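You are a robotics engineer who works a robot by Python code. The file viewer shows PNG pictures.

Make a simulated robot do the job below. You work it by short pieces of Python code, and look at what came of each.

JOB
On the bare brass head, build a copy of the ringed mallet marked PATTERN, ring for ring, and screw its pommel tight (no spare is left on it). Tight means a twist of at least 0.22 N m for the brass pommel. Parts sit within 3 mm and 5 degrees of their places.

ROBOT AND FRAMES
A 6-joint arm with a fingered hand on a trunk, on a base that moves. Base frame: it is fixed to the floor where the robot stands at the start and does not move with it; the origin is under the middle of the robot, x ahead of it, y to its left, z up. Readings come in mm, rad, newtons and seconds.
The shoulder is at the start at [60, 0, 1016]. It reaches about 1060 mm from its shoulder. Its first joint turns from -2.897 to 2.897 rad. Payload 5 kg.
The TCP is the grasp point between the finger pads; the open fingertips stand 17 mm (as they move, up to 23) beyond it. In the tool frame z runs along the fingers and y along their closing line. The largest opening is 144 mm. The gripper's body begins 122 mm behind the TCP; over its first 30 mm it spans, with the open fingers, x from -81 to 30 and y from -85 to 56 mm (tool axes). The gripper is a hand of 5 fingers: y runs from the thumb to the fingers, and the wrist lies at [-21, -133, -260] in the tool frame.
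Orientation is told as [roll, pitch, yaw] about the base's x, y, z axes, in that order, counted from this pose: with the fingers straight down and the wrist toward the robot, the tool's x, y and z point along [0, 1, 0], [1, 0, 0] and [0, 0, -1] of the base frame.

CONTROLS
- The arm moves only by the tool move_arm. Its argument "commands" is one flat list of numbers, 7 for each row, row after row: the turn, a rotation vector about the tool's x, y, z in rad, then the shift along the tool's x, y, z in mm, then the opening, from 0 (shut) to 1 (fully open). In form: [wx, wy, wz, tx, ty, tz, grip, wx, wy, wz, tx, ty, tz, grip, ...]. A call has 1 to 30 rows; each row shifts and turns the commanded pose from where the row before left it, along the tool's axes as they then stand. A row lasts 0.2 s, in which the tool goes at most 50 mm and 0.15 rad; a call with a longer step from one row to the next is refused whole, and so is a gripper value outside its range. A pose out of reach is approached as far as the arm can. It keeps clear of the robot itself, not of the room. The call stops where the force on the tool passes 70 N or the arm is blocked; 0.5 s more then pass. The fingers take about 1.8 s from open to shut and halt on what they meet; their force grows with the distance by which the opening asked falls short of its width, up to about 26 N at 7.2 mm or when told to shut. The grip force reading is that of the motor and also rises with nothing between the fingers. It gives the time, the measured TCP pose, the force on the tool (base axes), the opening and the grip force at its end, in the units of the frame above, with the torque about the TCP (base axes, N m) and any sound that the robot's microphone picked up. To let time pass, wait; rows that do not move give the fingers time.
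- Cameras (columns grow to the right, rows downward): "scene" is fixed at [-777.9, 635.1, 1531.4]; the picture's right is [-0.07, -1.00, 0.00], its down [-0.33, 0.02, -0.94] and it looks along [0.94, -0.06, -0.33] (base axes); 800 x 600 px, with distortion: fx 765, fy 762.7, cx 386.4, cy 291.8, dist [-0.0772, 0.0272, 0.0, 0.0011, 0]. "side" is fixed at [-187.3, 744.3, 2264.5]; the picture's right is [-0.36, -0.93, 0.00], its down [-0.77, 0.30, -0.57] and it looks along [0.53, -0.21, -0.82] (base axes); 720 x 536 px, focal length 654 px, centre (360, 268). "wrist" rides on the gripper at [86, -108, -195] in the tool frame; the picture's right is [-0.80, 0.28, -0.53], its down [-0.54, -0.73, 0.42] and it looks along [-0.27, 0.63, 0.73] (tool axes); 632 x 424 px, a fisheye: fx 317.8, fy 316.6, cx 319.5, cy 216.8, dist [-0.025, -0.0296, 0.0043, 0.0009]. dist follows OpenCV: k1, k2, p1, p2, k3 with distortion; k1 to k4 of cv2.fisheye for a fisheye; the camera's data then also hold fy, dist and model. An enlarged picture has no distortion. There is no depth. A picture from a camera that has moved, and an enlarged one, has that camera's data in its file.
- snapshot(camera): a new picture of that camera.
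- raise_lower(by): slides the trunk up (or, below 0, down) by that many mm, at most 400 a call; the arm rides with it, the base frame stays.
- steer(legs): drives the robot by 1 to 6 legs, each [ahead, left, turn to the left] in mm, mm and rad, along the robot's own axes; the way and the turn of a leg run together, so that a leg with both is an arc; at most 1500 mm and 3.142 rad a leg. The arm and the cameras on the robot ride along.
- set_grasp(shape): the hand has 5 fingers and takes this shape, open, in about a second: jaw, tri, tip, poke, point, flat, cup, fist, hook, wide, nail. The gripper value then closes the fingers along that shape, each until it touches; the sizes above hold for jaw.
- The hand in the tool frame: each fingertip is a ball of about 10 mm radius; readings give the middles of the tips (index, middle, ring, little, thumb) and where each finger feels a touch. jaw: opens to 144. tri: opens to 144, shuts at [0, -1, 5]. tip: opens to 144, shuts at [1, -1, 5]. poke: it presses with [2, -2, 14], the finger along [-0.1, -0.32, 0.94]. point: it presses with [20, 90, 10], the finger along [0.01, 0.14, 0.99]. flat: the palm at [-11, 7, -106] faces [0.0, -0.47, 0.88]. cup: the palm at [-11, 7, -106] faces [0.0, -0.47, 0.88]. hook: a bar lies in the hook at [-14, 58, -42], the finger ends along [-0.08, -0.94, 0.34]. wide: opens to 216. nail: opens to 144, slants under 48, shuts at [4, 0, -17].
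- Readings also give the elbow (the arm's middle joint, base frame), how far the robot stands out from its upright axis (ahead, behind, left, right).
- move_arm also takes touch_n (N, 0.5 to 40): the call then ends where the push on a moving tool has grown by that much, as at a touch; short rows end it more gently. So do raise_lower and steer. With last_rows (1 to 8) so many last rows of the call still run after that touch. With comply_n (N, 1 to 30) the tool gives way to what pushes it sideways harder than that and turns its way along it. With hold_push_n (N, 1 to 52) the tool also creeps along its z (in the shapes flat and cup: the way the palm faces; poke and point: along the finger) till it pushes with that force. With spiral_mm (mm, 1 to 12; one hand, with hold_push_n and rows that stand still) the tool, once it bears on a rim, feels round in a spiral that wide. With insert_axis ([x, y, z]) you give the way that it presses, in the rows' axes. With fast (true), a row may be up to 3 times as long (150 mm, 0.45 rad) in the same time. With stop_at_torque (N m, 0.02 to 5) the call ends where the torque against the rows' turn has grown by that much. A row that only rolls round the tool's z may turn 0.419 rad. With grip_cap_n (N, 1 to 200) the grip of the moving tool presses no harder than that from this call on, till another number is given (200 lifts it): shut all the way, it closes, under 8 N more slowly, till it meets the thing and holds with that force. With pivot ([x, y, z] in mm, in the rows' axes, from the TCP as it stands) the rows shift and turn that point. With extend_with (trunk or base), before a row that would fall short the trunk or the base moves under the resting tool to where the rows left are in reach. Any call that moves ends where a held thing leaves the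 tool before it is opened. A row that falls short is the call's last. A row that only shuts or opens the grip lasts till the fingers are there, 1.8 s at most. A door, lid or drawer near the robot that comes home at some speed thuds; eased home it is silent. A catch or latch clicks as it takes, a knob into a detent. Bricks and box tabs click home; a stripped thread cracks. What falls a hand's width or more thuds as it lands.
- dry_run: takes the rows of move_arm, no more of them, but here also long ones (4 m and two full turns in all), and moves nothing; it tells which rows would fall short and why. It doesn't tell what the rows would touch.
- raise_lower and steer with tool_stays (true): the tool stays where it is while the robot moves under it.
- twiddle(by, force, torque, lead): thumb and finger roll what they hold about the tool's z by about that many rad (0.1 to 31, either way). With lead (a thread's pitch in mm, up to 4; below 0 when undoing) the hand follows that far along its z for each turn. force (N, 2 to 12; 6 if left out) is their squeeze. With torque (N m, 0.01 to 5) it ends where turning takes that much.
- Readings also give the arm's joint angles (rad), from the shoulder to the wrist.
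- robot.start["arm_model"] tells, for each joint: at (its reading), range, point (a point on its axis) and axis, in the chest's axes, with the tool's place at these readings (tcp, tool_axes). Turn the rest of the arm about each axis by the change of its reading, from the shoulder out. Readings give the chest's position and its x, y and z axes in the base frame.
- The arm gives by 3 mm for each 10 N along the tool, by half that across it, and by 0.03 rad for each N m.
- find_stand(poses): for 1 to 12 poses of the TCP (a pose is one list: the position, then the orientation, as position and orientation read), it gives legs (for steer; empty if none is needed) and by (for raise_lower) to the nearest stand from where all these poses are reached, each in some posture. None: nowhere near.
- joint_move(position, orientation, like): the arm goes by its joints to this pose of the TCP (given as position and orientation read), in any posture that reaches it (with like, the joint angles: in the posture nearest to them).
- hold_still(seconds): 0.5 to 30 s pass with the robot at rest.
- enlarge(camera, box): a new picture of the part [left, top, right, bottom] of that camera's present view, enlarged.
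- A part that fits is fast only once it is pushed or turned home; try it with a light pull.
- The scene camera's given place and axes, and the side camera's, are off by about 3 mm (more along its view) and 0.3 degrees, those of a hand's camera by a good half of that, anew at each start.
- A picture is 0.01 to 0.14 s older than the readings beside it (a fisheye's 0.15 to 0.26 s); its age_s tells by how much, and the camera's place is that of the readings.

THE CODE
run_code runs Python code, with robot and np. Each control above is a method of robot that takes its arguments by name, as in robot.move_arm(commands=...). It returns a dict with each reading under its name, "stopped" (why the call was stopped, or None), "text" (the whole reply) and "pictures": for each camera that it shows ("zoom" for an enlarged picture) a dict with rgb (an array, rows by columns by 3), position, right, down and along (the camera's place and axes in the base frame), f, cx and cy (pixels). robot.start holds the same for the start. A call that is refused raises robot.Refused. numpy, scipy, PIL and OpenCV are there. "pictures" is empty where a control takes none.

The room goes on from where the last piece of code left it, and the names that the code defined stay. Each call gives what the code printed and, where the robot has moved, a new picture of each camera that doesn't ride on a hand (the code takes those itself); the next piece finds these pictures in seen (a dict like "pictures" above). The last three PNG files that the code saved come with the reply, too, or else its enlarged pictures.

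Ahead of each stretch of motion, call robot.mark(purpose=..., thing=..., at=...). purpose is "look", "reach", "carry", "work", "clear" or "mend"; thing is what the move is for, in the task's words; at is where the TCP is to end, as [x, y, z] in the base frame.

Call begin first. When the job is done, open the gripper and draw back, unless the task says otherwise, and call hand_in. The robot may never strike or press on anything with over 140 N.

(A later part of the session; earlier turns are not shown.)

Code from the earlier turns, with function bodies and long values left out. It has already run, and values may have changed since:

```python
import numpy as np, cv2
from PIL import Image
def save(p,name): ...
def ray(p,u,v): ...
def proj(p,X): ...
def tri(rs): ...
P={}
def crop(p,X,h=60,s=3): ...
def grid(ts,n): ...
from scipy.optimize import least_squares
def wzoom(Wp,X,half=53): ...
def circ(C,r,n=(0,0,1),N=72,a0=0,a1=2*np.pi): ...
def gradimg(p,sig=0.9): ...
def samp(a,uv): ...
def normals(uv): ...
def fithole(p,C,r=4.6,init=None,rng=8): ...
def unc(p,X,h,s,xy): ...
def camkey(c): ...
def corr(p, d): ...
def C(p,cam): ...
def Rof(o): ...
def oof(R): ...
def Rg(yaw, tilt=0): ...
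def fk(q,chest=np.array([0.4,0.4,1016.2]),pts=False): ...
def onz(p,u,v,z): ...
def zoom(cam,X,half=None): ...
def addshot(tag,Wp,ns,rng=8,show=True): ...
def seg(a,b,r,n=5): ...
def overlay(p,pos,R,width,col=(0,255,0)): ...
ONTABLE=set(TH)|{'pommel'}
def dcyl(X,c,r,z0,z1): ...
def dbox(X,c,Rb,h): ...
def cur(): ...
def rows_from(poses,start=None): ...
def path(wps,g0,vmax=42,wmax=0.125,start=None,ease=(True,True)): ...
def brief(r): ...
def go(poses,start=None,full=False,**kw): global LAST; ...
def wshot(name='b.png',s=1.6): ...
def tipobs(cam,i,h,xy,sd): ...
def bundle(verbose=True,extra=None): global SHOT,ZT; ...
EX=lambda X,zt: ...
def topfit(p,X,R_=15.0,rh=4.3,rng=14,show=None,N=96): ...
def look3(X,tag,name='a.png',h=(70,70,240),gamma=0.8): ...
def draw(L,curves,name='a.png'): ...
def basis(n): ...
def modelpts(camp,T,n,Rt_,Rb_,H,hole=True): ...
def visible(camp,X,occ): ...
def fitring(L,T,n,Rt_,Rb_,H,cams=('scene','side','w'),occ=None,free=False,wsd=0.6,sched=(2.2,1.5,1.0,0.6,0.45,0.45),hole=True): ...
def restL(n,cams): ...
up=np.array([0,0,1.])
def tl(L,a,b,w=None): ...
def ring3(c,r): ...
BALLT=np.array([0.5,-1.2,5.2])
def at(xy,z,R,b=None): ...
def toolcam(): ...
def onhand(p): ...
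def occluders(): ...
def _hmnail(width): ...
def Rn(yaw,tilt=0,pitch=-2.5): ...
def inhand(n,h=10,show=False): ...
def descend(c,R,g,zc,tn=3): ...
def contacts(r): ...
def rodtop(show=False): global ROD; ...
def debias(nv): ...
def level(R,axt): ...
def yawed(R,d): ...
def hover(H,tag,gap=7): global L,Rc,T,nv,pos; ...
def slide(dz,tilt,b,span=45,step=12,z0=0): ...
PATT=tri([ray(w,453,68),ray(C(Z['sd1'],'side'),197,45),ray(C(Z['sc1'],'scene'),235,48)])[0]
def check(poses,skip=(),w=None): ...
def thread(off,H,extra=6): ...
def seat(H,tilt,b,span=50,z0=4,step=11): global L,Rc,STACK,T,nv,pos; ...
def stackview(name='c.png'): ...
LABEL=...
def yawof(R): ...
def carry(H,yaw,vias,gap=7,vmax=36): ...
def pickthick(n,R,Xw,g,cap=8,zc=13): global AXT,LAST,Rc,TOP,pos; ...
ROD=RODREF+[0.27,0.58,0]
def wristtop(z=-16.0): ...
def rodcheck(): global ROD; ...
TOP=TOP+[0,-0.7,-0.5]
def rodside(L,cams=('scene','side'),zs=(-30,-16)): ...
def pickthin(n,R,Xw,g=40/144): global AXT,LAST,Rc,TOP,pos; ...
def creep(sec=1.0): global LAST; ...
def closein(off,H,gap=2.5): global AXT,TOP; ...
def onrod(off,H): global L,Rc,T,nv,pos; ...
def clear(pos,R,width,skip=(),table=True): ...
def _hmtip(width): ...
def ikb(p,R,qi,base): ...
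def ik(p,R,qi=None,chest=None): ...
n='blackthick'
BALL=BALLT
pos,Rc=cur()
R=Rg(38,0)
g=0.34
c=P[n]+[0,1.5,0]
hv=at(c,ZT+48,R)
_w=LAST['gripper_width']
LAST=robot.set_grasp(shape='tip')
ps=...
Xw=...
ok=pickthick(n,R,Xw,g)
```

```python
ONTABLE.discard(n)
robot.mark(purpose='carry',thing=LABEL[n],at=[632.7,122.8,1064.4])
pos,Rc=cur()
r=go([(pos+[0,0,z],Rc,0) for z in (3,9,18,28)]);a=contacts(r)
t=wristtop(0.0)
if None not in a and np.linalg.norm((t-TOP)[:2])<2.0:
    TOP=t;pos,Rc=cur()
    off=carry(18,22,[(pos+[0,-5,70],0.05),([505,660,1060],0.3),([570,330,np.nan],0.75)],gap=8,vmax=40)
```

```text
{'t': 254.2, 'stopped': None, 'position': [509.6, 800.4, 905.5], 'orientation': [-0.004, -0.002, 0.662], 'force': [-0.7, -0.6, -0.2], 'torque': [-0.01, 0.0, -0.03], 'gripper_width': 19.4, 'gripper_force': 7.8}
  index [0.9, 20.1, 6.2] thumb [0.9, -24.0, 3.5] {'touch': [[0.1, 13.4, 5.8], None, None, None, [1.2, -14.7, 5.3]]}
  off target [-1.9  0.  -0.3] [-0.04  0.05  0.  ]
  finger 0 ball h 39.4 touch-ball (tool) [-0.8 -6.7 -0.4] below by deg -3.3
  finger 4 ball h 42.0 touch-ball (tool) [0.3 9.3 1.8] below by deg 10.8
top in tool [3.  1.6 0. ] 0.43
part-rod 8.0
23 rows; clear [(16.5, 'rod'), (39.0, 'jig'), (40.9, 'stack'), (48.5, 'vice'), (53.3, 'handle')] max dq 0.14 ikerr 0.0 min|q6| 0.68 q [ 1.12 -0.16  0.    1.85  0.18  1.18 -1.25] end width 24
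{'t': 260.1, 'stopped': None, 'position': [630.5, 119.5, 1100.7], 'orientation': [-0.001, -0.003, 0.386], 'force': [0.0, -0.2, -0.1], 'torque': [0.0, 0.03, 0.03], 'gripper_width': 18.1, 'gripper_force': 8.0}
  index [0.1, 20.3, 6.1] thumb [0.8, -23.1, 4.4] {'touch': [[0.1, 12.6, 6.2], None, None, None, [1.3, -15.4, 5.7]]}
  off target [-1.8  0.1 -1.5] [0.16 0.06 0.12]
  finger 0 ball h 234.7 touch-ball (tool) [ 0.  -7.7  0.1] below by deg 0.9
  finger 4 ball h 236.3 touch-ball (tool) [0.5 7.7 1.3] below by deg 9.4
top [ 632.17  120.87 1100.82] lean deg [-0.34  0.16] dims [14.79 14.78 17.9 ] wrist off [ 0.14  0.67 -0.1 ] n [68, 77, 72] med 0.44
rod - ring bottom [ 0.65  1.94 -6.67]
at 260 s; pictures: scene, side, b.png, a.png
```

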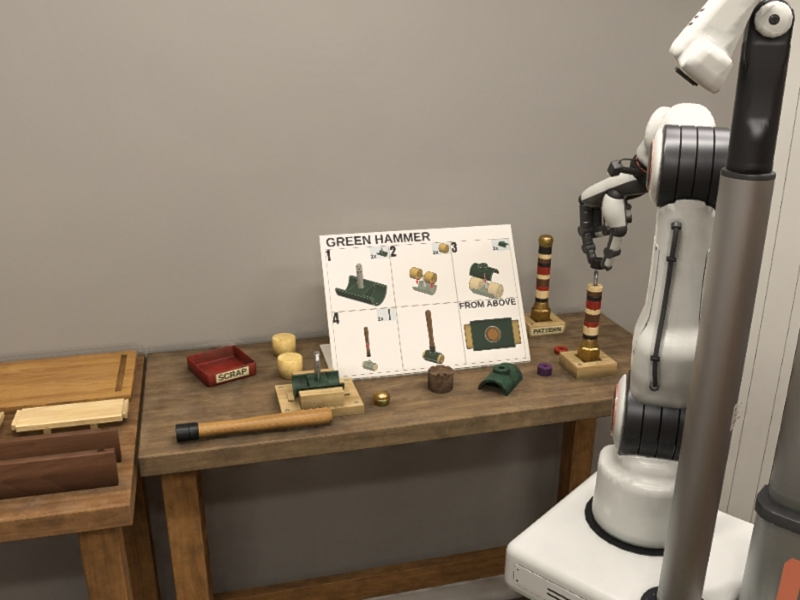

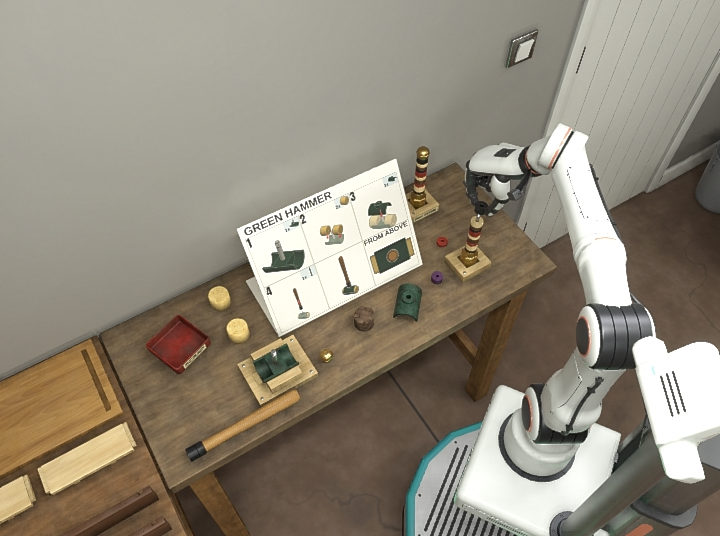

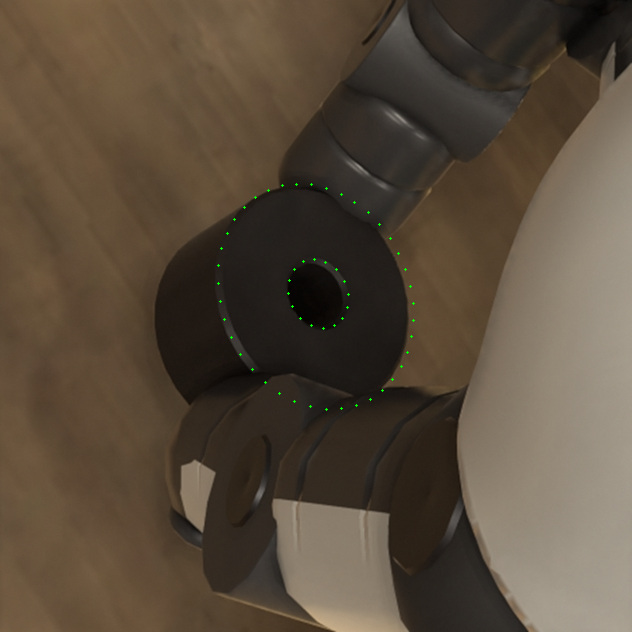

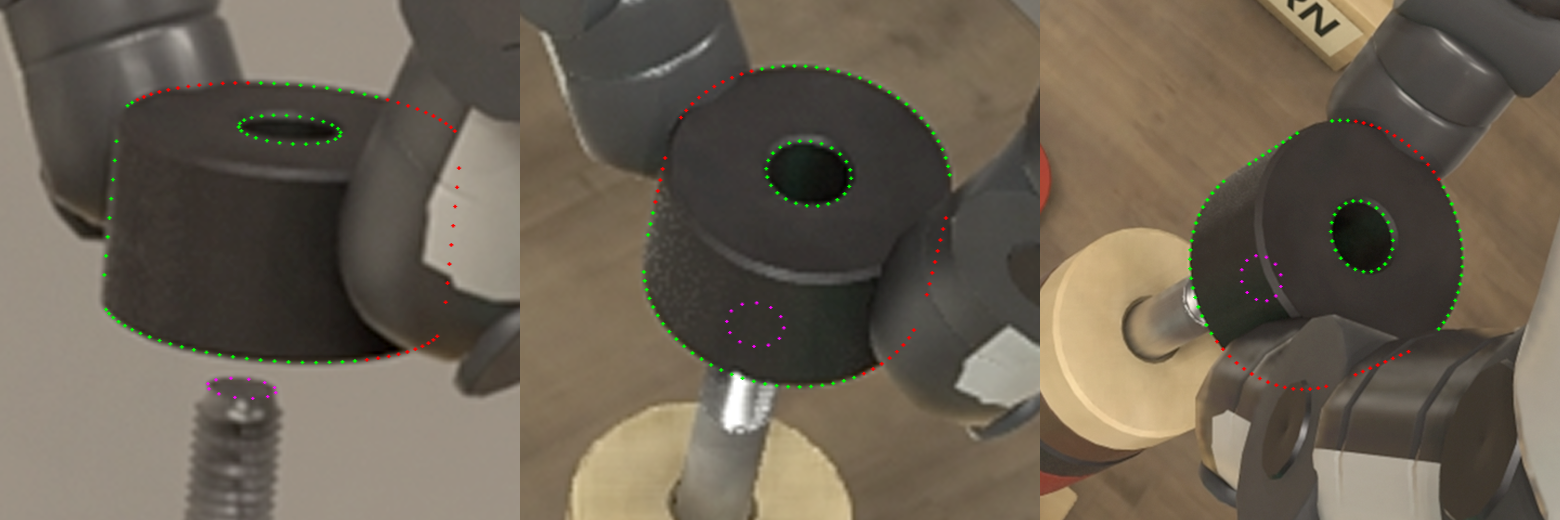

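```python
ok=onrod(off,18);print(ok)
if ok:
    r=seat(18,0,BALL)
```

```text
{'t': 261.0, 'stopped': None, 'position': [631.4, 121.0, 1096.1], 'orientation': [-0.001, -0.003, 0.386], 'force': [0.1, -0.2, 0.2], 'torque': [0.02, 0.0, 0.0], 'gripper_width': 18.1, 'gripper_force': 7.8}
  index [0.1, 20.3, 6.1] thumb [-0.3, -23.2, 5.0] {'touch': [[0.2, 13.3, 6.1], None, None, None, [-0.5, -14.1, 4.7]]}
  off target [ 0.2 -0.4 -0.4] [ 0. -0. -0.]
top [ 632.84  122.34 1095.82] lean deg [-0.23  0.28] dims [14.89 14.79 17.9 ] wrist off [-0.79  1.67 -0.18] n [69, 78, 73] med 0.48
rod - ring bottom [ 0.01  0.5  -1.66]
{'t': 262.9, 'stopped': None, 'position': [632.3, 122.5, 1070.4], 'orientation': [-0.001, -0.003, 0.386], 'force': [-0.3, -0.7, 0.6], 'torque': [-0.01, -0.01, 0.03], 'gripper_width': 18.4, 'gripper_force': 7.7}
  index [0.1, 20.3, 6.1] thumb [-0.3, -23.2, 5.0] {'touch': [[-0.3, 12.9, 6.6], None, None, None, [1.0, -14.4, 5.7]]}
  off target [ 0.9  1.  -0. ] [0. 0. 0.]
  finger 0 ball h 204.4 touch-ball (tool) [-0.4 -7.4  0.5] below by deg 4.0
  finger 4 ball h 205.4 touch-ball (tool) [1.3 8.8 0.7] below by deg 4.3
top [ 633.32  123.77 1070.27] lean deg [-0.81  0.63] dims [14.9  14.63 17.9 ] wrist off [-0.58  1.38 -0.06] n [45, 58, 49] med 0.37
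top-rod [ 0.7  1.  -5.9] in tool [0.8 1.4 0.1] [ 0.6  2.1 -0.1]
True
2 rows; clear [(6.9, 'rod'), (132.8, 'head'), (149.2, 'board'), (155.5, 'ppommel'), (161.1, 'block')] max dq 0.01 ikerr 0.0 min|q6| 1.08 q [ 1.11 -0.15  0.    1.93  0.24  1.08 -1.26] end width 24
{'t': 263.6, 'stopped': None, 'position': [633.6, 123.1, 1064.3], 'orientation': [-0.001, -0.003, 0.386], 'force': [-0.9, -1.2, 0.3], 'torque': [0.01, 0.03, 0.0], 'gripper_width': 18.4, 'gripper_force': 7.5}
  index [0.1, 20.3, 6.1] thumb [-0.3, -23.2, 5.0] {'touch': [[0.2, 12.7, 5.8], None, None, None, [0.8, -15.0, 4.9]]}
  off target [ 1.3  0.6 -0.3] [0. 0. 0.]
  finger 0 ball h 198.3 touch-ball (tool) [ 0.1 -7.6 -0.3] below by deg -2.1
  finger 4 ball h 199.3 touch-ball (tool) [ 1.1  8.2 -0.1] below by deg -0.9
top [ 633.51  124.02 1063.87] lean deg [-2.45  1.24] dims [14.9  14.79 17.9 ] wrist off [-0.41  2.27 -1.05] n [47, 58, 49] med 0.49
off seat [ 0.84  1.23 -0.43]
at 264 s; pictures: scene, side, a.png
```

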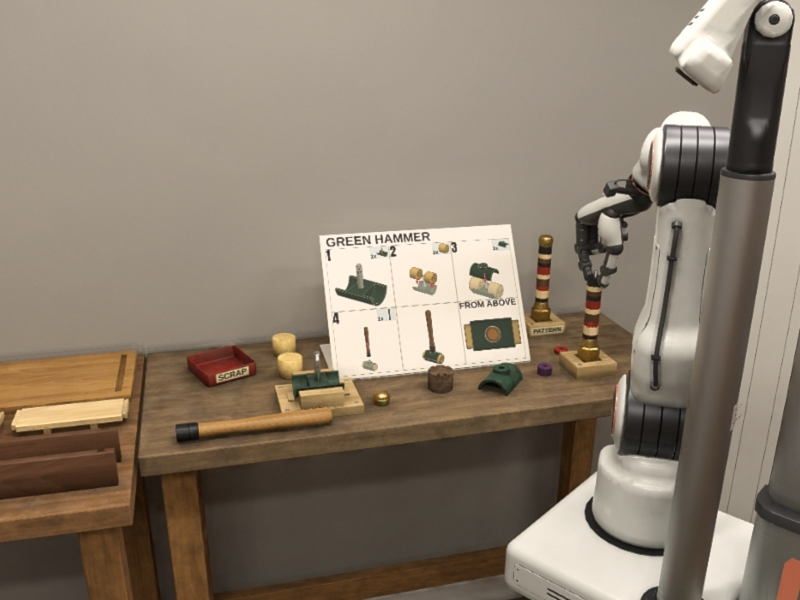

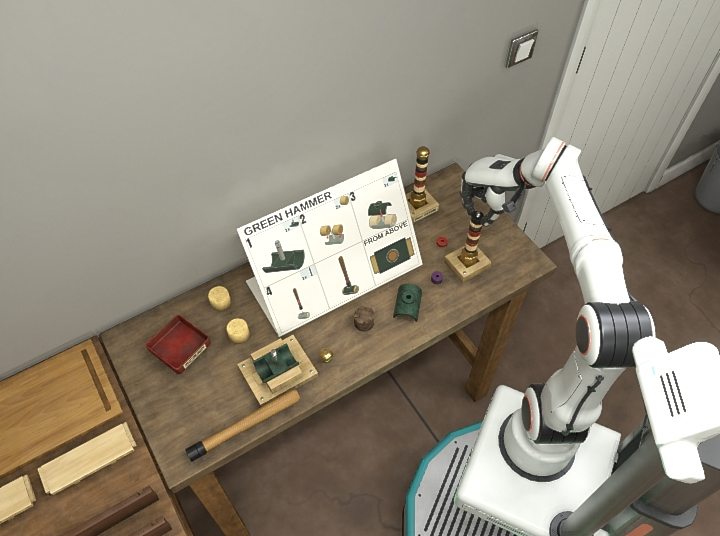

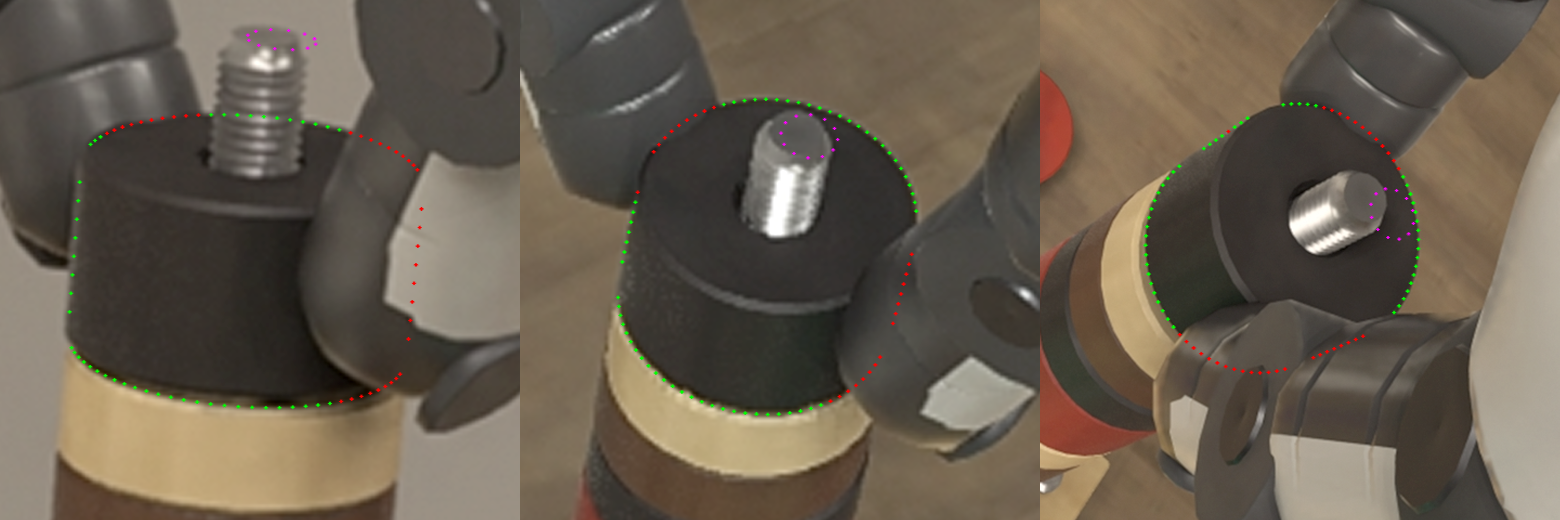

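```python
def crop(p,X,hh,out=520,gamma=0.85):
    u,v=proj(p,X)[0];sc=out/(2*hh)
    M=np.array([[sc,0,-sc*(u-hh)],[0,sc,-sc*(v-hh)]]);im=cv2.warpAffine(np.asarray(p['rgb']).astype(np.uint8),M,(out,out),flags=cv2.INTER_CUBIC)
    return (255*(im/255.)**gamma).astype(np.uint8),M
Xp=P['pommel']-[0,0,13];Xq=np.array([857,167,1075.])
PZ={}
ims=[]
for nm,X in (('loose',Xp),('pat',Xq)):
    row=[]
    for cam in ('scene','side'):
        pc=C(zoom(cam,X),cam);im,M=crop(pc,X,75);PZ[nm,cam]=(pc,im,M);row.append(im)
    ims.append(np.hstack(row))
Image.fromarray(np.vstack(ims)).save('a.png')
```

```text
at 264 s; pictures: a.png
```

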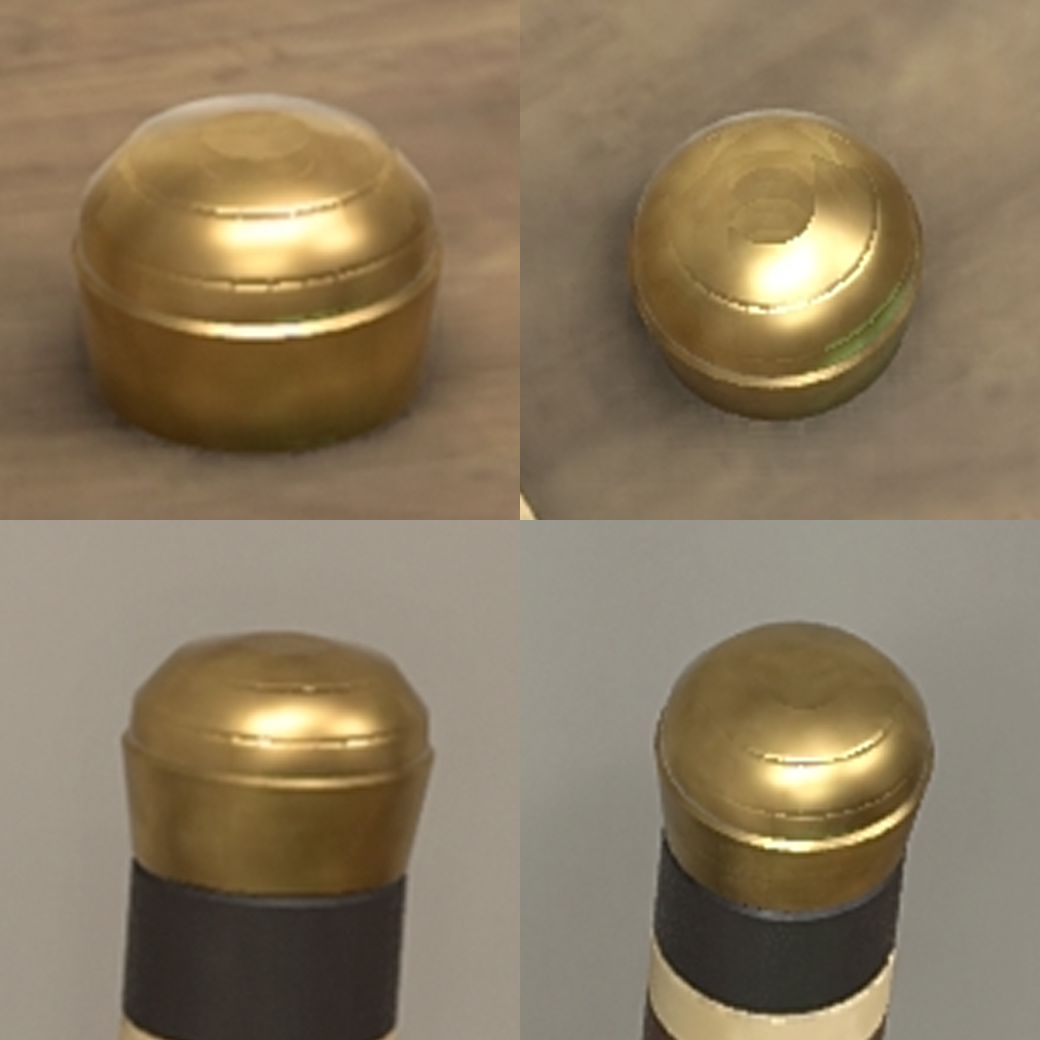

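```python
from scipy.spatial import ConvexHull
PROF=np.array([[15,0.3],[17,11.8],[16.3,16.5],[12.3,22.5],[5,25.5]],float)
ANG=np.linspace(0,2*np.pi,90,endpoint=False)
def revpts(B,n,prof):
    e1,e2,n=basis(n);D=np.cos(ANG)[:,None]*e1+np.sin(ANG)[:,None]*e2
    return np.vstack([B+z*n+r*D for r,z in prof])
def outline(p,B,n,prof,N=110):
    X=revpts(B,n,prof);uv=proj(p,X);h=ConvexHull(uv);v=np.r_[h.vertices,h.vertices[0]]
    s=np.r_[0,np.cumsum(np.linalg.norm(np.diff(uv[v],axis=0),axis=1))];t=np.linspace(0,s[-1],N,endpoint=False)
    q=np.stack([np.interp(t,s,uv[v][:,k]) for k in range(2)],1);X3=np.stack([np.interp(t,s,X[v][:,k]) for k in range(3)],1)
    E=h.equations;nn=E[(q@E[:,:2].T+E[:,2]).argmax(1),:2]
    return q,nn,X3
def sdist(p,B,n,prof,m):
    E=ConvexHull(proj(p,revpts(B,n,prof))).equations;return (m@E[:,:2].T+E[:,2]).max(1)
def edges(p,G,B,n,prof,rng,occ=None,zmin=-1):
    q0,nn,X3=outline(p,B,n,prof);ppm=p['f']/((B-p['position'])@p['along']);ss=np.linspace(-rng,rng,41)*ppm
    q=q0[:,None]+ss[None,:,None]*nn[:,None]
    g=np.linalg.norm(samp(G[0],q)*nn[:,None,0,None]+samp(G[1],q)*nn[:,None,1,None],axis=-1)
    i=(g*np.exp(-.5*(ss/ppm/rng/1.2)**2)).argmax(1);k=np.arange(len(i))
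    ok=visible(p['position'],X3,occ)&(i>0)&(i<40)&(g[k,i]>0.02)&((X3-B)@n>zmin)
    return q[k,i],ok,ppm,q0
def dots(im,M,q,ok):
    for a,o in zip(q,ok): cv2.circle(im,tuple(np.round((M@[*a,1])*16).astype(int)),20,(0,255,0) if o else (255,0,0),-1,cv2.LINE_AA,4)
    return im
GG={k:gradimg(v[0],1.0) for k,v in PZ.items()}
x=np.r_[P['pommel'][:2],ZT,857,167,1064,PROF.ravel()];x0=x.copy()
def unp(x,k): return (x[:3] if k[0]=='loose' else x[3:6]),up,x[6:].reshape(-1,2)
for it,rng in enumerate((3,2,1.5,1,.7,.5,.5)):
    ms={k:edges(PZ[k][0],GG[k],*unp(x,k),rng) for k in PZ}
    def res(x):
        r=[sdist(PZ[k][0],*unp(x,k),ms[k][0][ms[k][1]])/ms[k][2]/.15 for k in PZ]
        return np.concatenate(r+[(x[6:]-x0[6:])/(.02 if it<2 else .4),[(x[7]-.3)/.01]])
    s=least_squares(res,x,loss='cauchy',f_scale=max(1,rng*1.5),diff_step=None,x_scale=1.0);x=s.x
print(x[:3].round(2),x[3:6].round(2),x[6:].reshape(-1,2).round(2),np.median(np.abs(s.fun)))
ims=[np.hstack([dots(PZ[nm,c][1].copy(),PZ[nm,c][2],outline(PZ[nm,c][0],*unp(x,(nm,c)))[0],ms[nm,c][1]) for c in ('scene','side')]) for nm in ('loose','pat')]
Image.fromarray(np.vstack(ims)).save('a.png');XP=x.copy()
```

```text
[512.8  557.24 860.57] [ 858.21  164.94 1065.08] [[14.69  0.3 ]
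 [16.83 13.29]
 [14.97 19.14]
 [12.11 22.72]
 [ 4.96 25.05]] 0.47003439057996593
at 264 s; pictures: a.png
```

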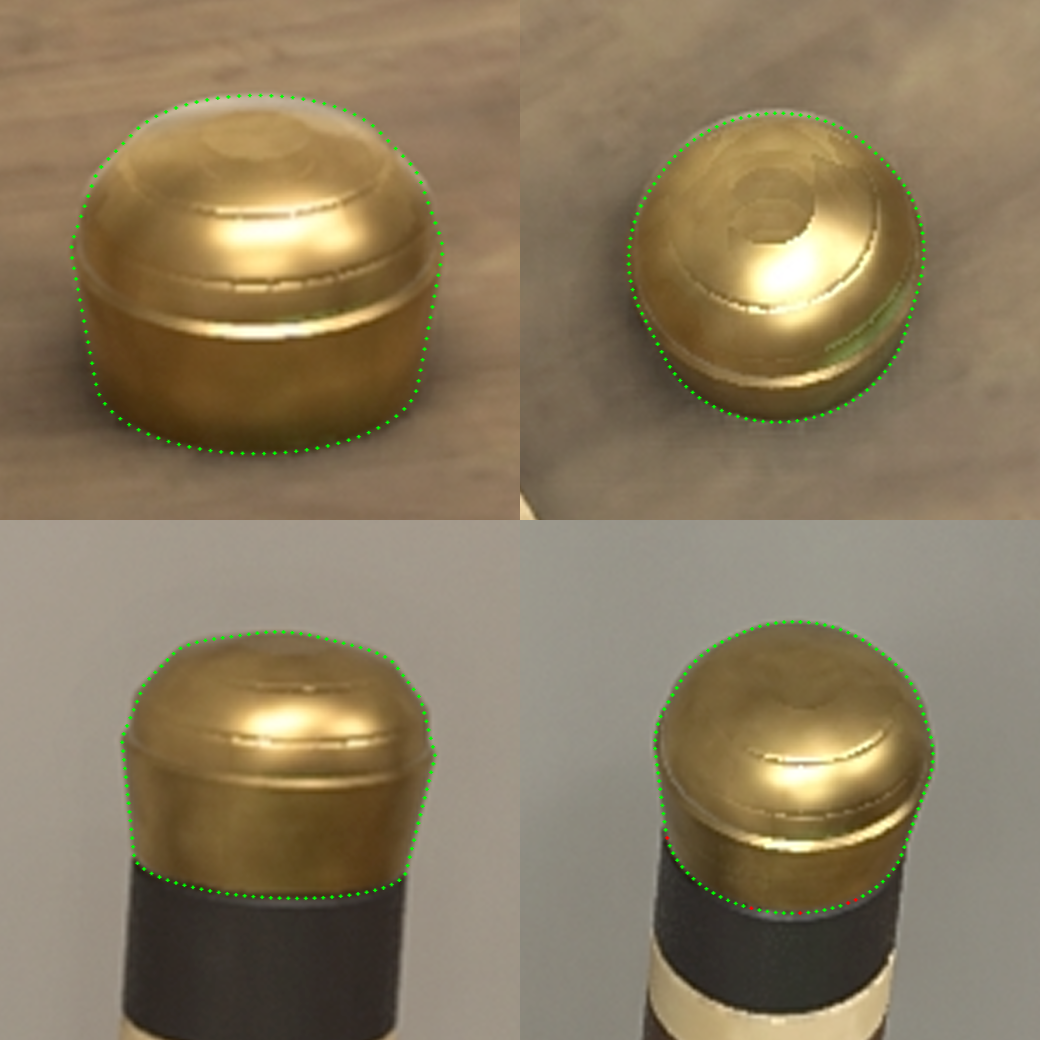

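```python
PROF=XP[6:].reshape(-1,2).copy();PB=np.array([*XP[:2],ZT]);n='pommel'
q=np.array(LAST['joint angles'])
for yaw in range(-10,91,10):
    R=Rg(yaw,0);p=at(PB,ZT+13,R);qq,e=ik(p,R,q)
    p2=at(ROD,1064+13,R);q2,e2=ik(p2,R,q)
    print(yaw,clear(p,R,50,skip=[n])[:2],qq.round(2)[[0,4,5,6]],round(e,1),'| rod',clear(p2,R,30,skip=['rod','stack'])[:1],q2.round(2)[[0,4,5,6]],round(e2,1))
print([ (j['range']) for j in robot.start['arm_model']['joints']] if 'joints' in robot.start['arm_model'] else robot.start['arm_model'])
```

```text
-10 [(-18.5, 'pblock'), (18.5, 'jig')] [-0.26 -1.11  0.98  1.49] 0.0 | rod [(150.4, 'head')] [ 0.93 -0.23  0.9  -0.24] 0.0
0 [(-17.1, 'pblock'), (24.6, 'jig')] [-0.22 -1.09  0.82  1.4 ] 0.0 | rod [(150.4, 'head')] [ 1.   -0.04  0.92 -0.58] 0.0
10 [(-16.7, 'pblock'), (30.4, 'jig')] [-0.18 -1.05  0.66  1.27] 0.0 | rod [(150.4, 'head')] [ 1.05  0.1   1.   -0.9 ] 0.0
20 [(-17.3, 'pblock'), (24.8, 'jig')] [-0.13 -0.94  0.5   1.08] 0.0 | rod [(150.4, 'head')] [ 1.09  0.19  1.1  -1.19] 0.0
30 [(-19.0, 'pblock'), (18.5, 'jig')] [-0.07 -0.71  0.36  0.74] 0.0 | rod [(150.4, 'head')] [ 1.13  0.24  1.23 -1.44] 0.0
40 [(-21.6, 'pblock'), (12.6, 'jig')] [-0.01 -0.24  0.28  0.14] 0.0 | rod [(143.5, 'ppommel')] [ 1.15  0.24  1.37 -1.67] 0.0
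50 [(-25.1, 'pblock'), (7.5, 'jig')] [ 0.05  0.32  0.31 -0.59] 0.0 | rod [(137.7, 'ppommel')] [ 1.16  0.21  1.51 -1.87] 0.0
60 [(-25.4, 'pblock'), (3.2, 'jig')] [ 0.1   0.6   0.42 -1.1 ] 0.0 | rod [(134.8, 'ppommel')] [ 1.16  0.16  1.65 -2.07] 0.0
70 [(-25.4, 'pblock'), (-0.1, 'jig')] [ 0.15  0.69  0.57 -1.43] 0.0 | rod [(134.9, 'ppommel')] [ 1.16  0.08  1.8  -2.26] 0.0
80 [(-24.0, 'pblock'), (-2.8, 'jig')] [ 0.18  0.68  0.72 -1.66] 0.0 | rod [(135.1, 'board')] [ 1.14 -0.01  1.95 -2.45] 0.0
90 [(-22.6, 'pblock'), (-4.5, 'jig')] [ 0.21  0.63  0.87 -1.85] 0.0 | rod [(132.5, 'board')] [ 1.13 -0.12  2.11 -2.65] 0.0
{'at': [0.65624, -0.19338, 0.0, 1.76697, 0.08151, 1.26065, -1.11806], 'range': [[-2.86234, 2.86234], [-1.46608, 2.05949], [0.0, 0.0], [0.03491, 2.56563], [-2.86234, 2.86234], [-2.86234, 2.86234], [-3.00197, 3.00197]], 'point': [[59.7, 0.0, -171.4], [59.6, 0.1, 0.3], [43.4, 12.5, 104.4], [36.0, 18.1, 354.9], [140.1, -62.0, 393.7], [361.2, -232.2, 393.1], [403.3, -232.2, 337.2]], 'axis': [[0.0004, -0.0001, -1.0], [0.6101, 0.7923, 0.0002], [0.0, 0.0, 0.0], [0.6101, 0.7923, 0.0002], [0.7923, -0.6101, -0.0024], [0.923, 0.3786, 0.0695], [0.6021, -0.0002, -0.7984]], 'slides': [False, False, False, False, False, False, False], 'tcp': [494.6, -211.0, 132.9], 'tool_axes': [[0.0002, 1.0, -0.0001], [1.0, -0.0002, 0.0004], [0.0004, -0.0001, -1.0]]}
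at 264 s; pictures: none, as the robot has not moved
```

```python
PMB=PB.copy();PB=np.array([*PATT[:2],873.5]);n='pommel';g=0.35
pos,Rc=cur();R=Rg(16,0);c=PMB+[-1.0,2.0,0];hv=at(c,ZT+52,R)
ps=path([(pos+[0,0,38],Rc,g),(np.array([600,220,1112.]),Rg(21),g),(np.array([525,490,1020.]),Rg(17),g),(hv+[0,-4,35],R,g),(hv,R,g)],0.3,vmax=44)
_w=LAST['gripper_width'];LAST['gripper_width']=43;m=check(ps,skip=[n,'stack']);LAST['gripper_width']=_w
print(clear(at(c,ZT+13,R),R,50,skip=[n])[:3])
if m>4:
    robot.mark(purpose='clear',thing=LABEL['blackthick'],at=(pos+[0,0,38]).round(1).tolist())
    r=go([(pos,Rc,0.3)])
    robot.mark(purpose='reach',thing=LABEL[n],at=at(c,ZT+13,R).round(1).tolist())
    ps=path([(pos+[0,0,38],Rc,g),(np.array([600,220,1112.]),Rg(21),g),(np.array([525,490,1020.]),Rg(17),g),(hv+[0,-4,35],R,g),(hv,R,g)],0.3,vmax=44)
    r=go(ps)
    Wp=wshot('b.png');p=stackview('c.png')
```

```text
16 rows; clear [(16.3, 'rod'), (40.2, 'jig'), (56.6, 'vice'), (71.6, 'board'), (73.1, 'plug')] max dq 0.2 ikerr 0.0 min|q6| 0.65 q [-0.15 -0.02  0.    2.17 -0.89  0.65  1.  ] end width 50
[(25.3, 'jig'), (43.0, 'table'), (44.1, 'plug')]
{'t': 265.1, 'stopped': None, 'position': [634.0, 123.3, 1064.5], 'orientation': [-0.001, -0.003, 0.386], 'force': [0.5, -1.5, 0.0], 'torque': [-0.03, 0.01, 0.01], 'gripper_width': 44.5, 'gripper_force': 0.0}
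  index [-0.3, 32.3, 5.6] thumb [0.7, -33.1, 4.4] {}
  off target [0.4 0.2 0.2] [0. 0. 0.]
{'t': 269.5, 'stopped': None, 'position': [512.3, 556.7, 917.2], 'orientation': [0.001, 0.0, 0.279], 'force': [-0.2, 0.0, -0.2], 'torque': [0.01, 0.02, -0.01], 'gripper_width': 48.9, 'gripper_force': 0.0}
  index [0.6, 34.3, 6.4] thumb [-0.1, -36.3, 4.6] {}
  off target [-0.8 -2.4  0.1] [ 0.06  0.02 -0.01]
at 270 s; pictures: scene, side, b.png, c.png
```

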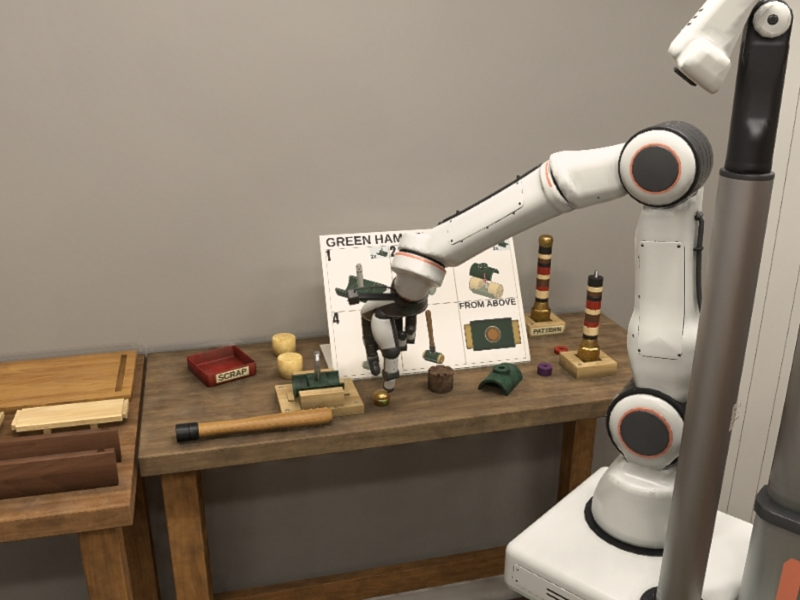

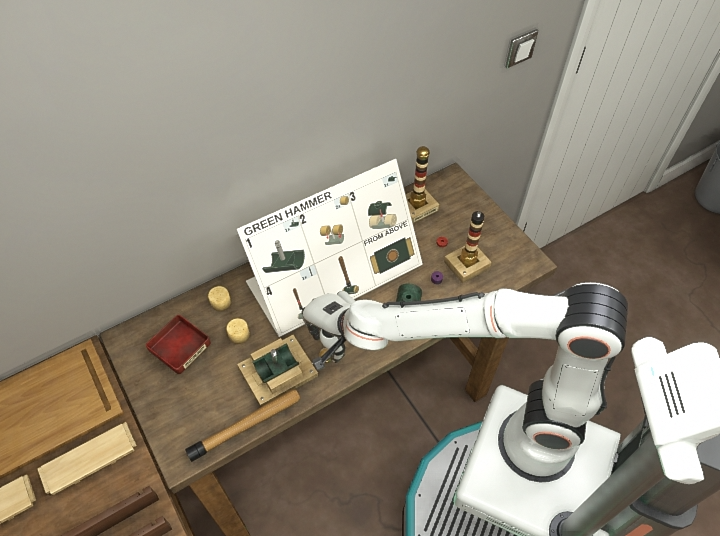

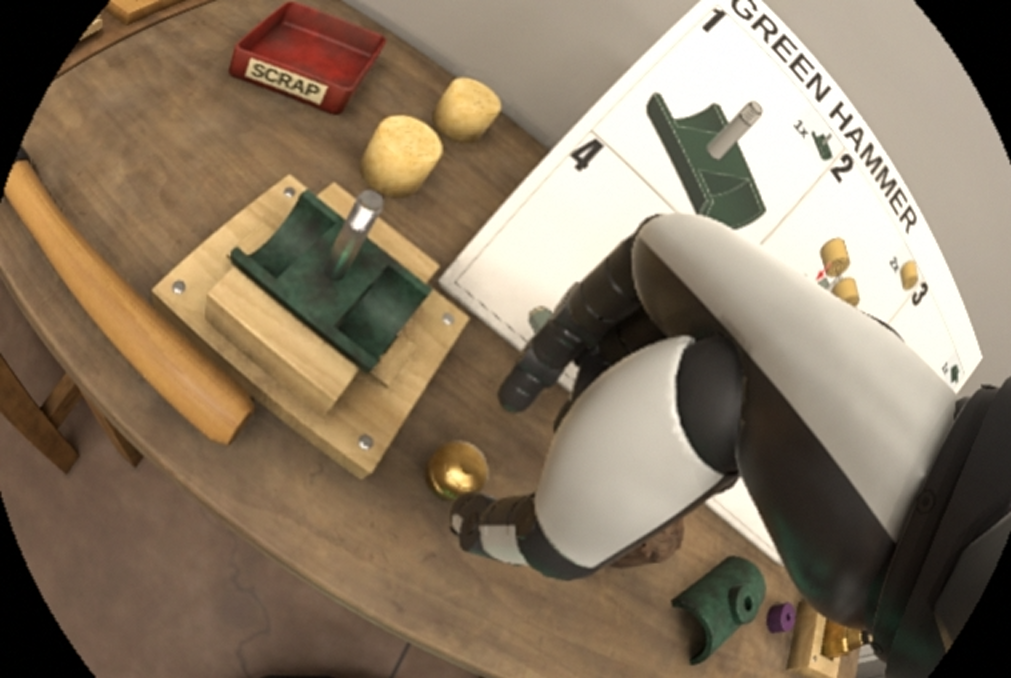

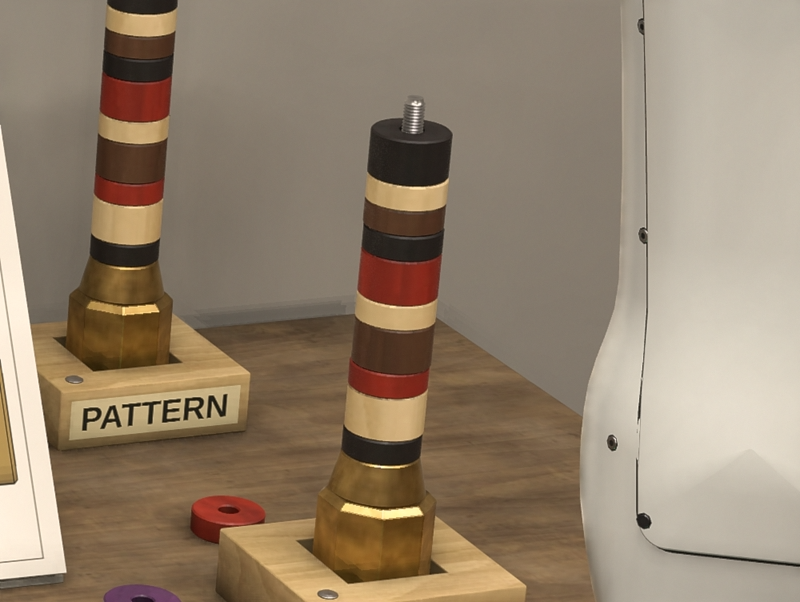

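```python
def wpommel(B,zfix=True,sched=(4,2.5,1.5,1,.6,.5)):
    Wp=wshot(None);ph=onhand(wzoom(onhand(Wp),B+[0,0,12]));G=gradimg(ph,1.0);occ=occluders();x=B.copy()
    for rng in sched:
        m,ok,ppm,_=edges(ph,G,x,up,PROF,rng,occ)
        s=least_squares(lambda y:sdist(ph,np.r_[y,B[2]],up,PROF,m[ok])/ppm/.15,x[:2],loss='cauchy',f_scale=max(1,rng*1.5));x=np.r_[s.x,B[2]]
    im=dots(np.asarray(ph['rgb']).astype(np.uint8).copy(),np.eye(3)[:2],outline(ph,x,up,PROF)[0],ok);Image.fromarray(im).save('b.png')
    pos,Rc=cur();print('pommel base',x.round(1),'in tool',((x-pos)@Rc).round(1),int(ok.sum()),np.median(np.abs(s.fun)).round(2));return x
Xw=wpommel(PMB+[-.5,1,0])
print(rodtop(),ROD)
# both stacks, straightened
ims=[]
for c0 in (np.array([*XP[3:5]]),ROD[:2]):
    cols=[]
    for zc in (1040,945):
        pc=C(zoom('scene',np.array([*c0,zc])),'scene');v=pc['position'][:2]-c0;v/=np.linalg.norm(v);u=np.array([-v[1],v[0]])
        zz=np.arange(zc+47.5,zc-47.5,-.2);uu=np.arange(-22,22,.2);U,Z=np.meshgrid(uu,zz);Dp=np.sqrt(np.clip(15**2-U**2,0,None))
        X=np.stack([c0[0]+U*u[0]+Dp*v[0],c0[1]+U*u[1]+Dp*v[1],Z],-1).reshape(-1,3);uv=proj(pc,X).reshape(*U.shape,2).astype(np.float32)
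        cols.append(cv2.remap(np.asarray(pc['rgb']).astype(np.uint8),uv[...,0],uv[...,1],cv2.INTER_CUBIC))
    ims.append(np.vstack(cols))
Image.fromarray((255*(np.hstack(ims)/255.)**.8).astype(np.uint8)).save('c.png')
```

```text
pommel base [512.2 558.3 859.9] in tool [ 1.5  0.3 57.3] 90 0.76
  rod scene [ 0.6 -0.6] 0.93  rod side [ 0.2 -0.8] 0.97  shift [ 0.38 -0.31] res [0.28]
[ 632.58901548  122.78278943 1076.15449461] [ 632.67064272  122.78991761 1076.15449461]
at 270 s; pictures: b.png, c.png
```

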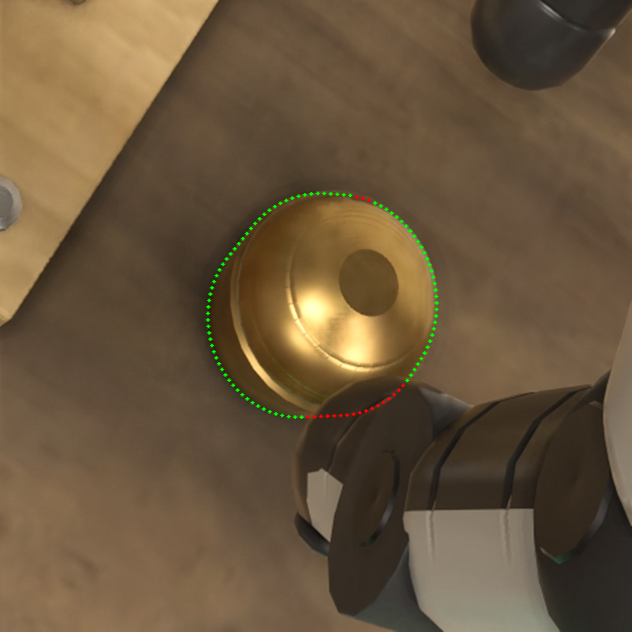

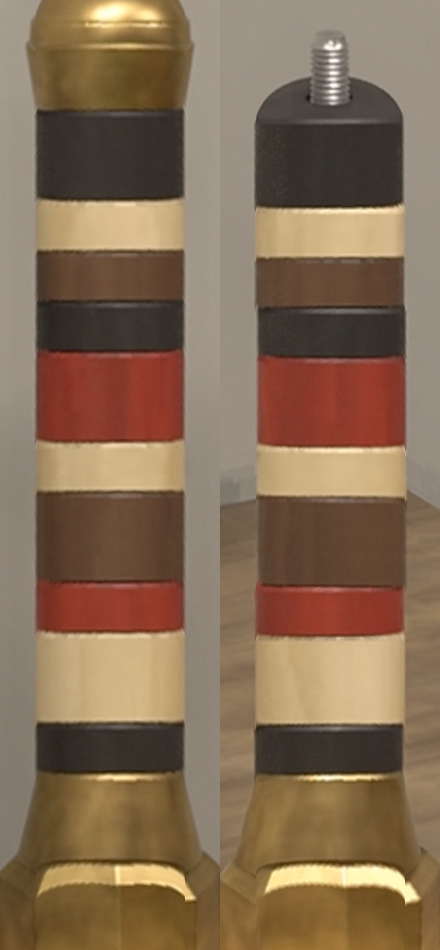

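```python
c=Xw.copy()
pos,Rc=cur()
r=go([(at(c,ZT+h,R),R,g) for h in (42,30,22,17.5,15,13.6)],touch_n=3);contacts(r)
X2=wpommel(c);pos,Rc=cur();print('ball h',((pos+Rc@BALL)[2]-ZT).round(1),'offset from pinch (tool)',((X2-pos)@Rc-BALL).round(1))
```

```text
{'t': 271.8, 'stopped': None, 'position': [514.2, 560.4, 876.5], 'orientation': [0.001, 0.0, 0.279], 'force': [-0.1, 0.4, 1.0], 'torque': [0.02, 0.02, 0.02], 'gripper_width': 48.9, 'gripper_force': 0.1}
  index [0.6, 34.3, 6.4] thumb [-0.1, -36.3, 4.6] {}
  off target [ 0.7  2.2 -2.2] [ 0.06  0.02 -0.01]
  no touch 0
  no touch 4
pommel base [511.4 561.5 859.9] in tool [ 1.8 -2.4 16.6] 110 0.82
ball h 11.4 offset from pinch (tool) [ 1.3 -1.2 11.4]
at 272 s; pictures: scene, side, b.png
```

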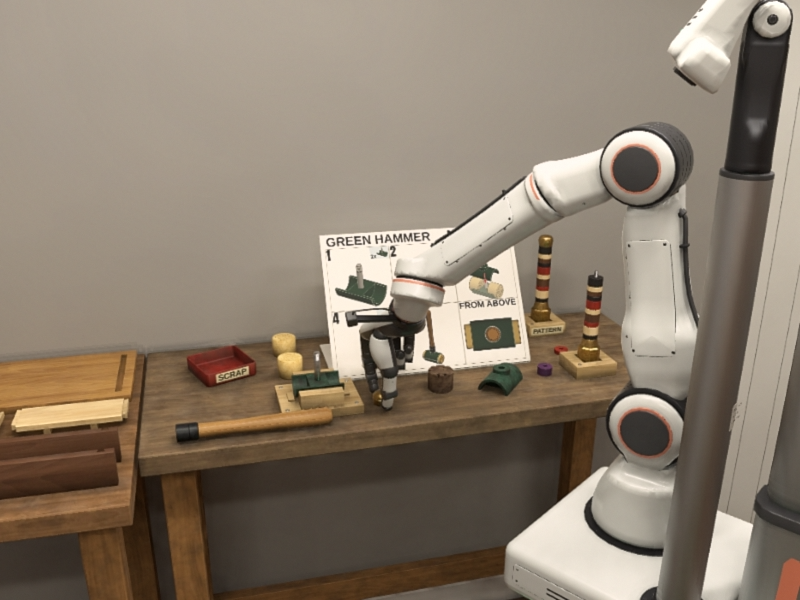

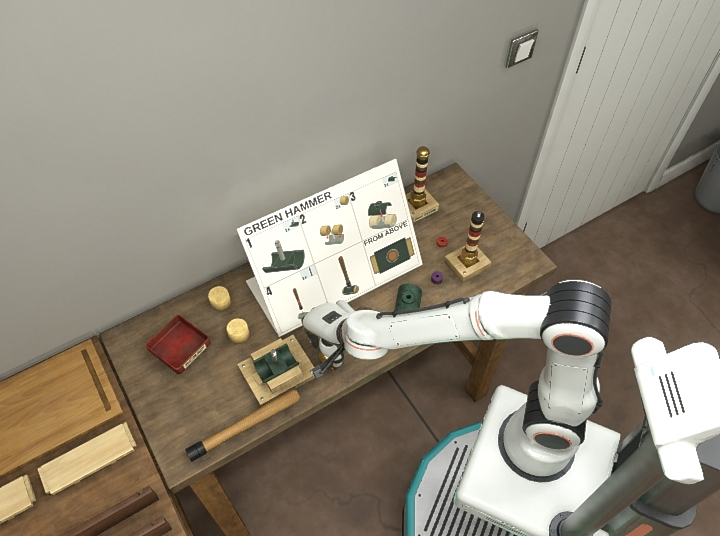

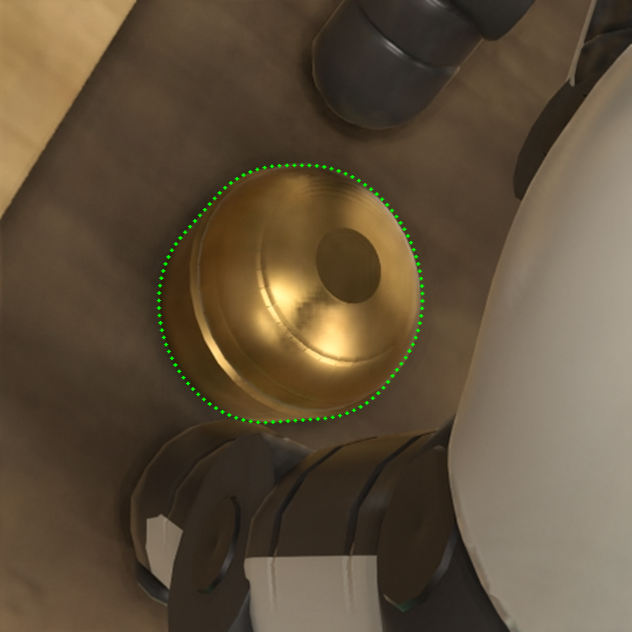

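```python
pos,Rc=cur()
r=go([(pos,Rc,0.0)],grip_cap_n=11);a=contacts(r)
X2=wpommel(X2)
if None not in a:
    robot.mark(purpose='carry',thing=LABEL[n],at=[632.6,122.8,1094.0])
    pos,Rc=cur();r=go([(pos+[0,0,z],Rc,0) for z in (2,6,13,20)]);a=contacts(r)
    pos1,Rc=cur();X3=wpommel(X2+pos1-pos)
    X=X3+[0,0,12];pc=C(zoom('scene',X),'scene');im,M=crop(pc,X,130,700);Image.fromarray(im).save('a.png')
```

```text
{'t': 273.7, 'stopped': None, 'position': [514.2, 560.0, 876.8], 'orientation': [0.001, 0.0, 0.279], 'force': [-0.4, 0.0, -0.1], 'torque': [-0.02, 0.04, 0.02], 'gripper_width': 28.0, 'gripper_force': 11.0}
  index [2.3, 18.3, 5.0] thumb [0.1, -28.9, 4.2] {'touch': [[2.0, 11.4, 4.8], None, None, None, [1.7, -20.1, 5.2]]}
  off target [ 0.  -0.4  0.3] [0. 0. 0.]
  finger 0 ball h 11.9 touch-ball (tool) [-0.3 -6.9 -0.2] below by deg -1.7
  finger 4 ball h 12.7 touch-ball (tool) [1.6 8.8 1. ] below by deg 6.4
pommel base [511.1 560.8 859.9] in tool [ 1.6 -2.7 16.9] 69 0.49
{'t': 274.9, 'stopped': None, 'position': [514.6, 559.0, 899.4], 'orientation': [0.001, -0.002, 0.279], 'force': [-0.1, 0.3, -1.7], 'torque': [0.02, 0.0, 0.0], 'gripper_width': 27.8, 'gripper_force': 11.2}
  index [2.3, 18.3, 5.0] thumb [0.1, -28.9, 4.2] {'touch': [[0.8, 11.2, 4.6], None, None, None, [0.3, -20.0, 5.2]]}
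  off target [ 0.4 -1.   2.6] [ 0.03 -0.11  0.  ]
  finger 0 ball h 34.5 touch-ball (tool) [-1.5 -7.1 -0.4] below by deg -3.0
  finger 4 ball h 35.2 touch-ball (tool) [0.2 8.9 1. ] below by deg 6.3
pommel base [511.3 560.  882.5] in tool [ 1.8 -2.9 16.9] 69 0.82
at 275 s; pictures: scene, side, b.png, a.png
```

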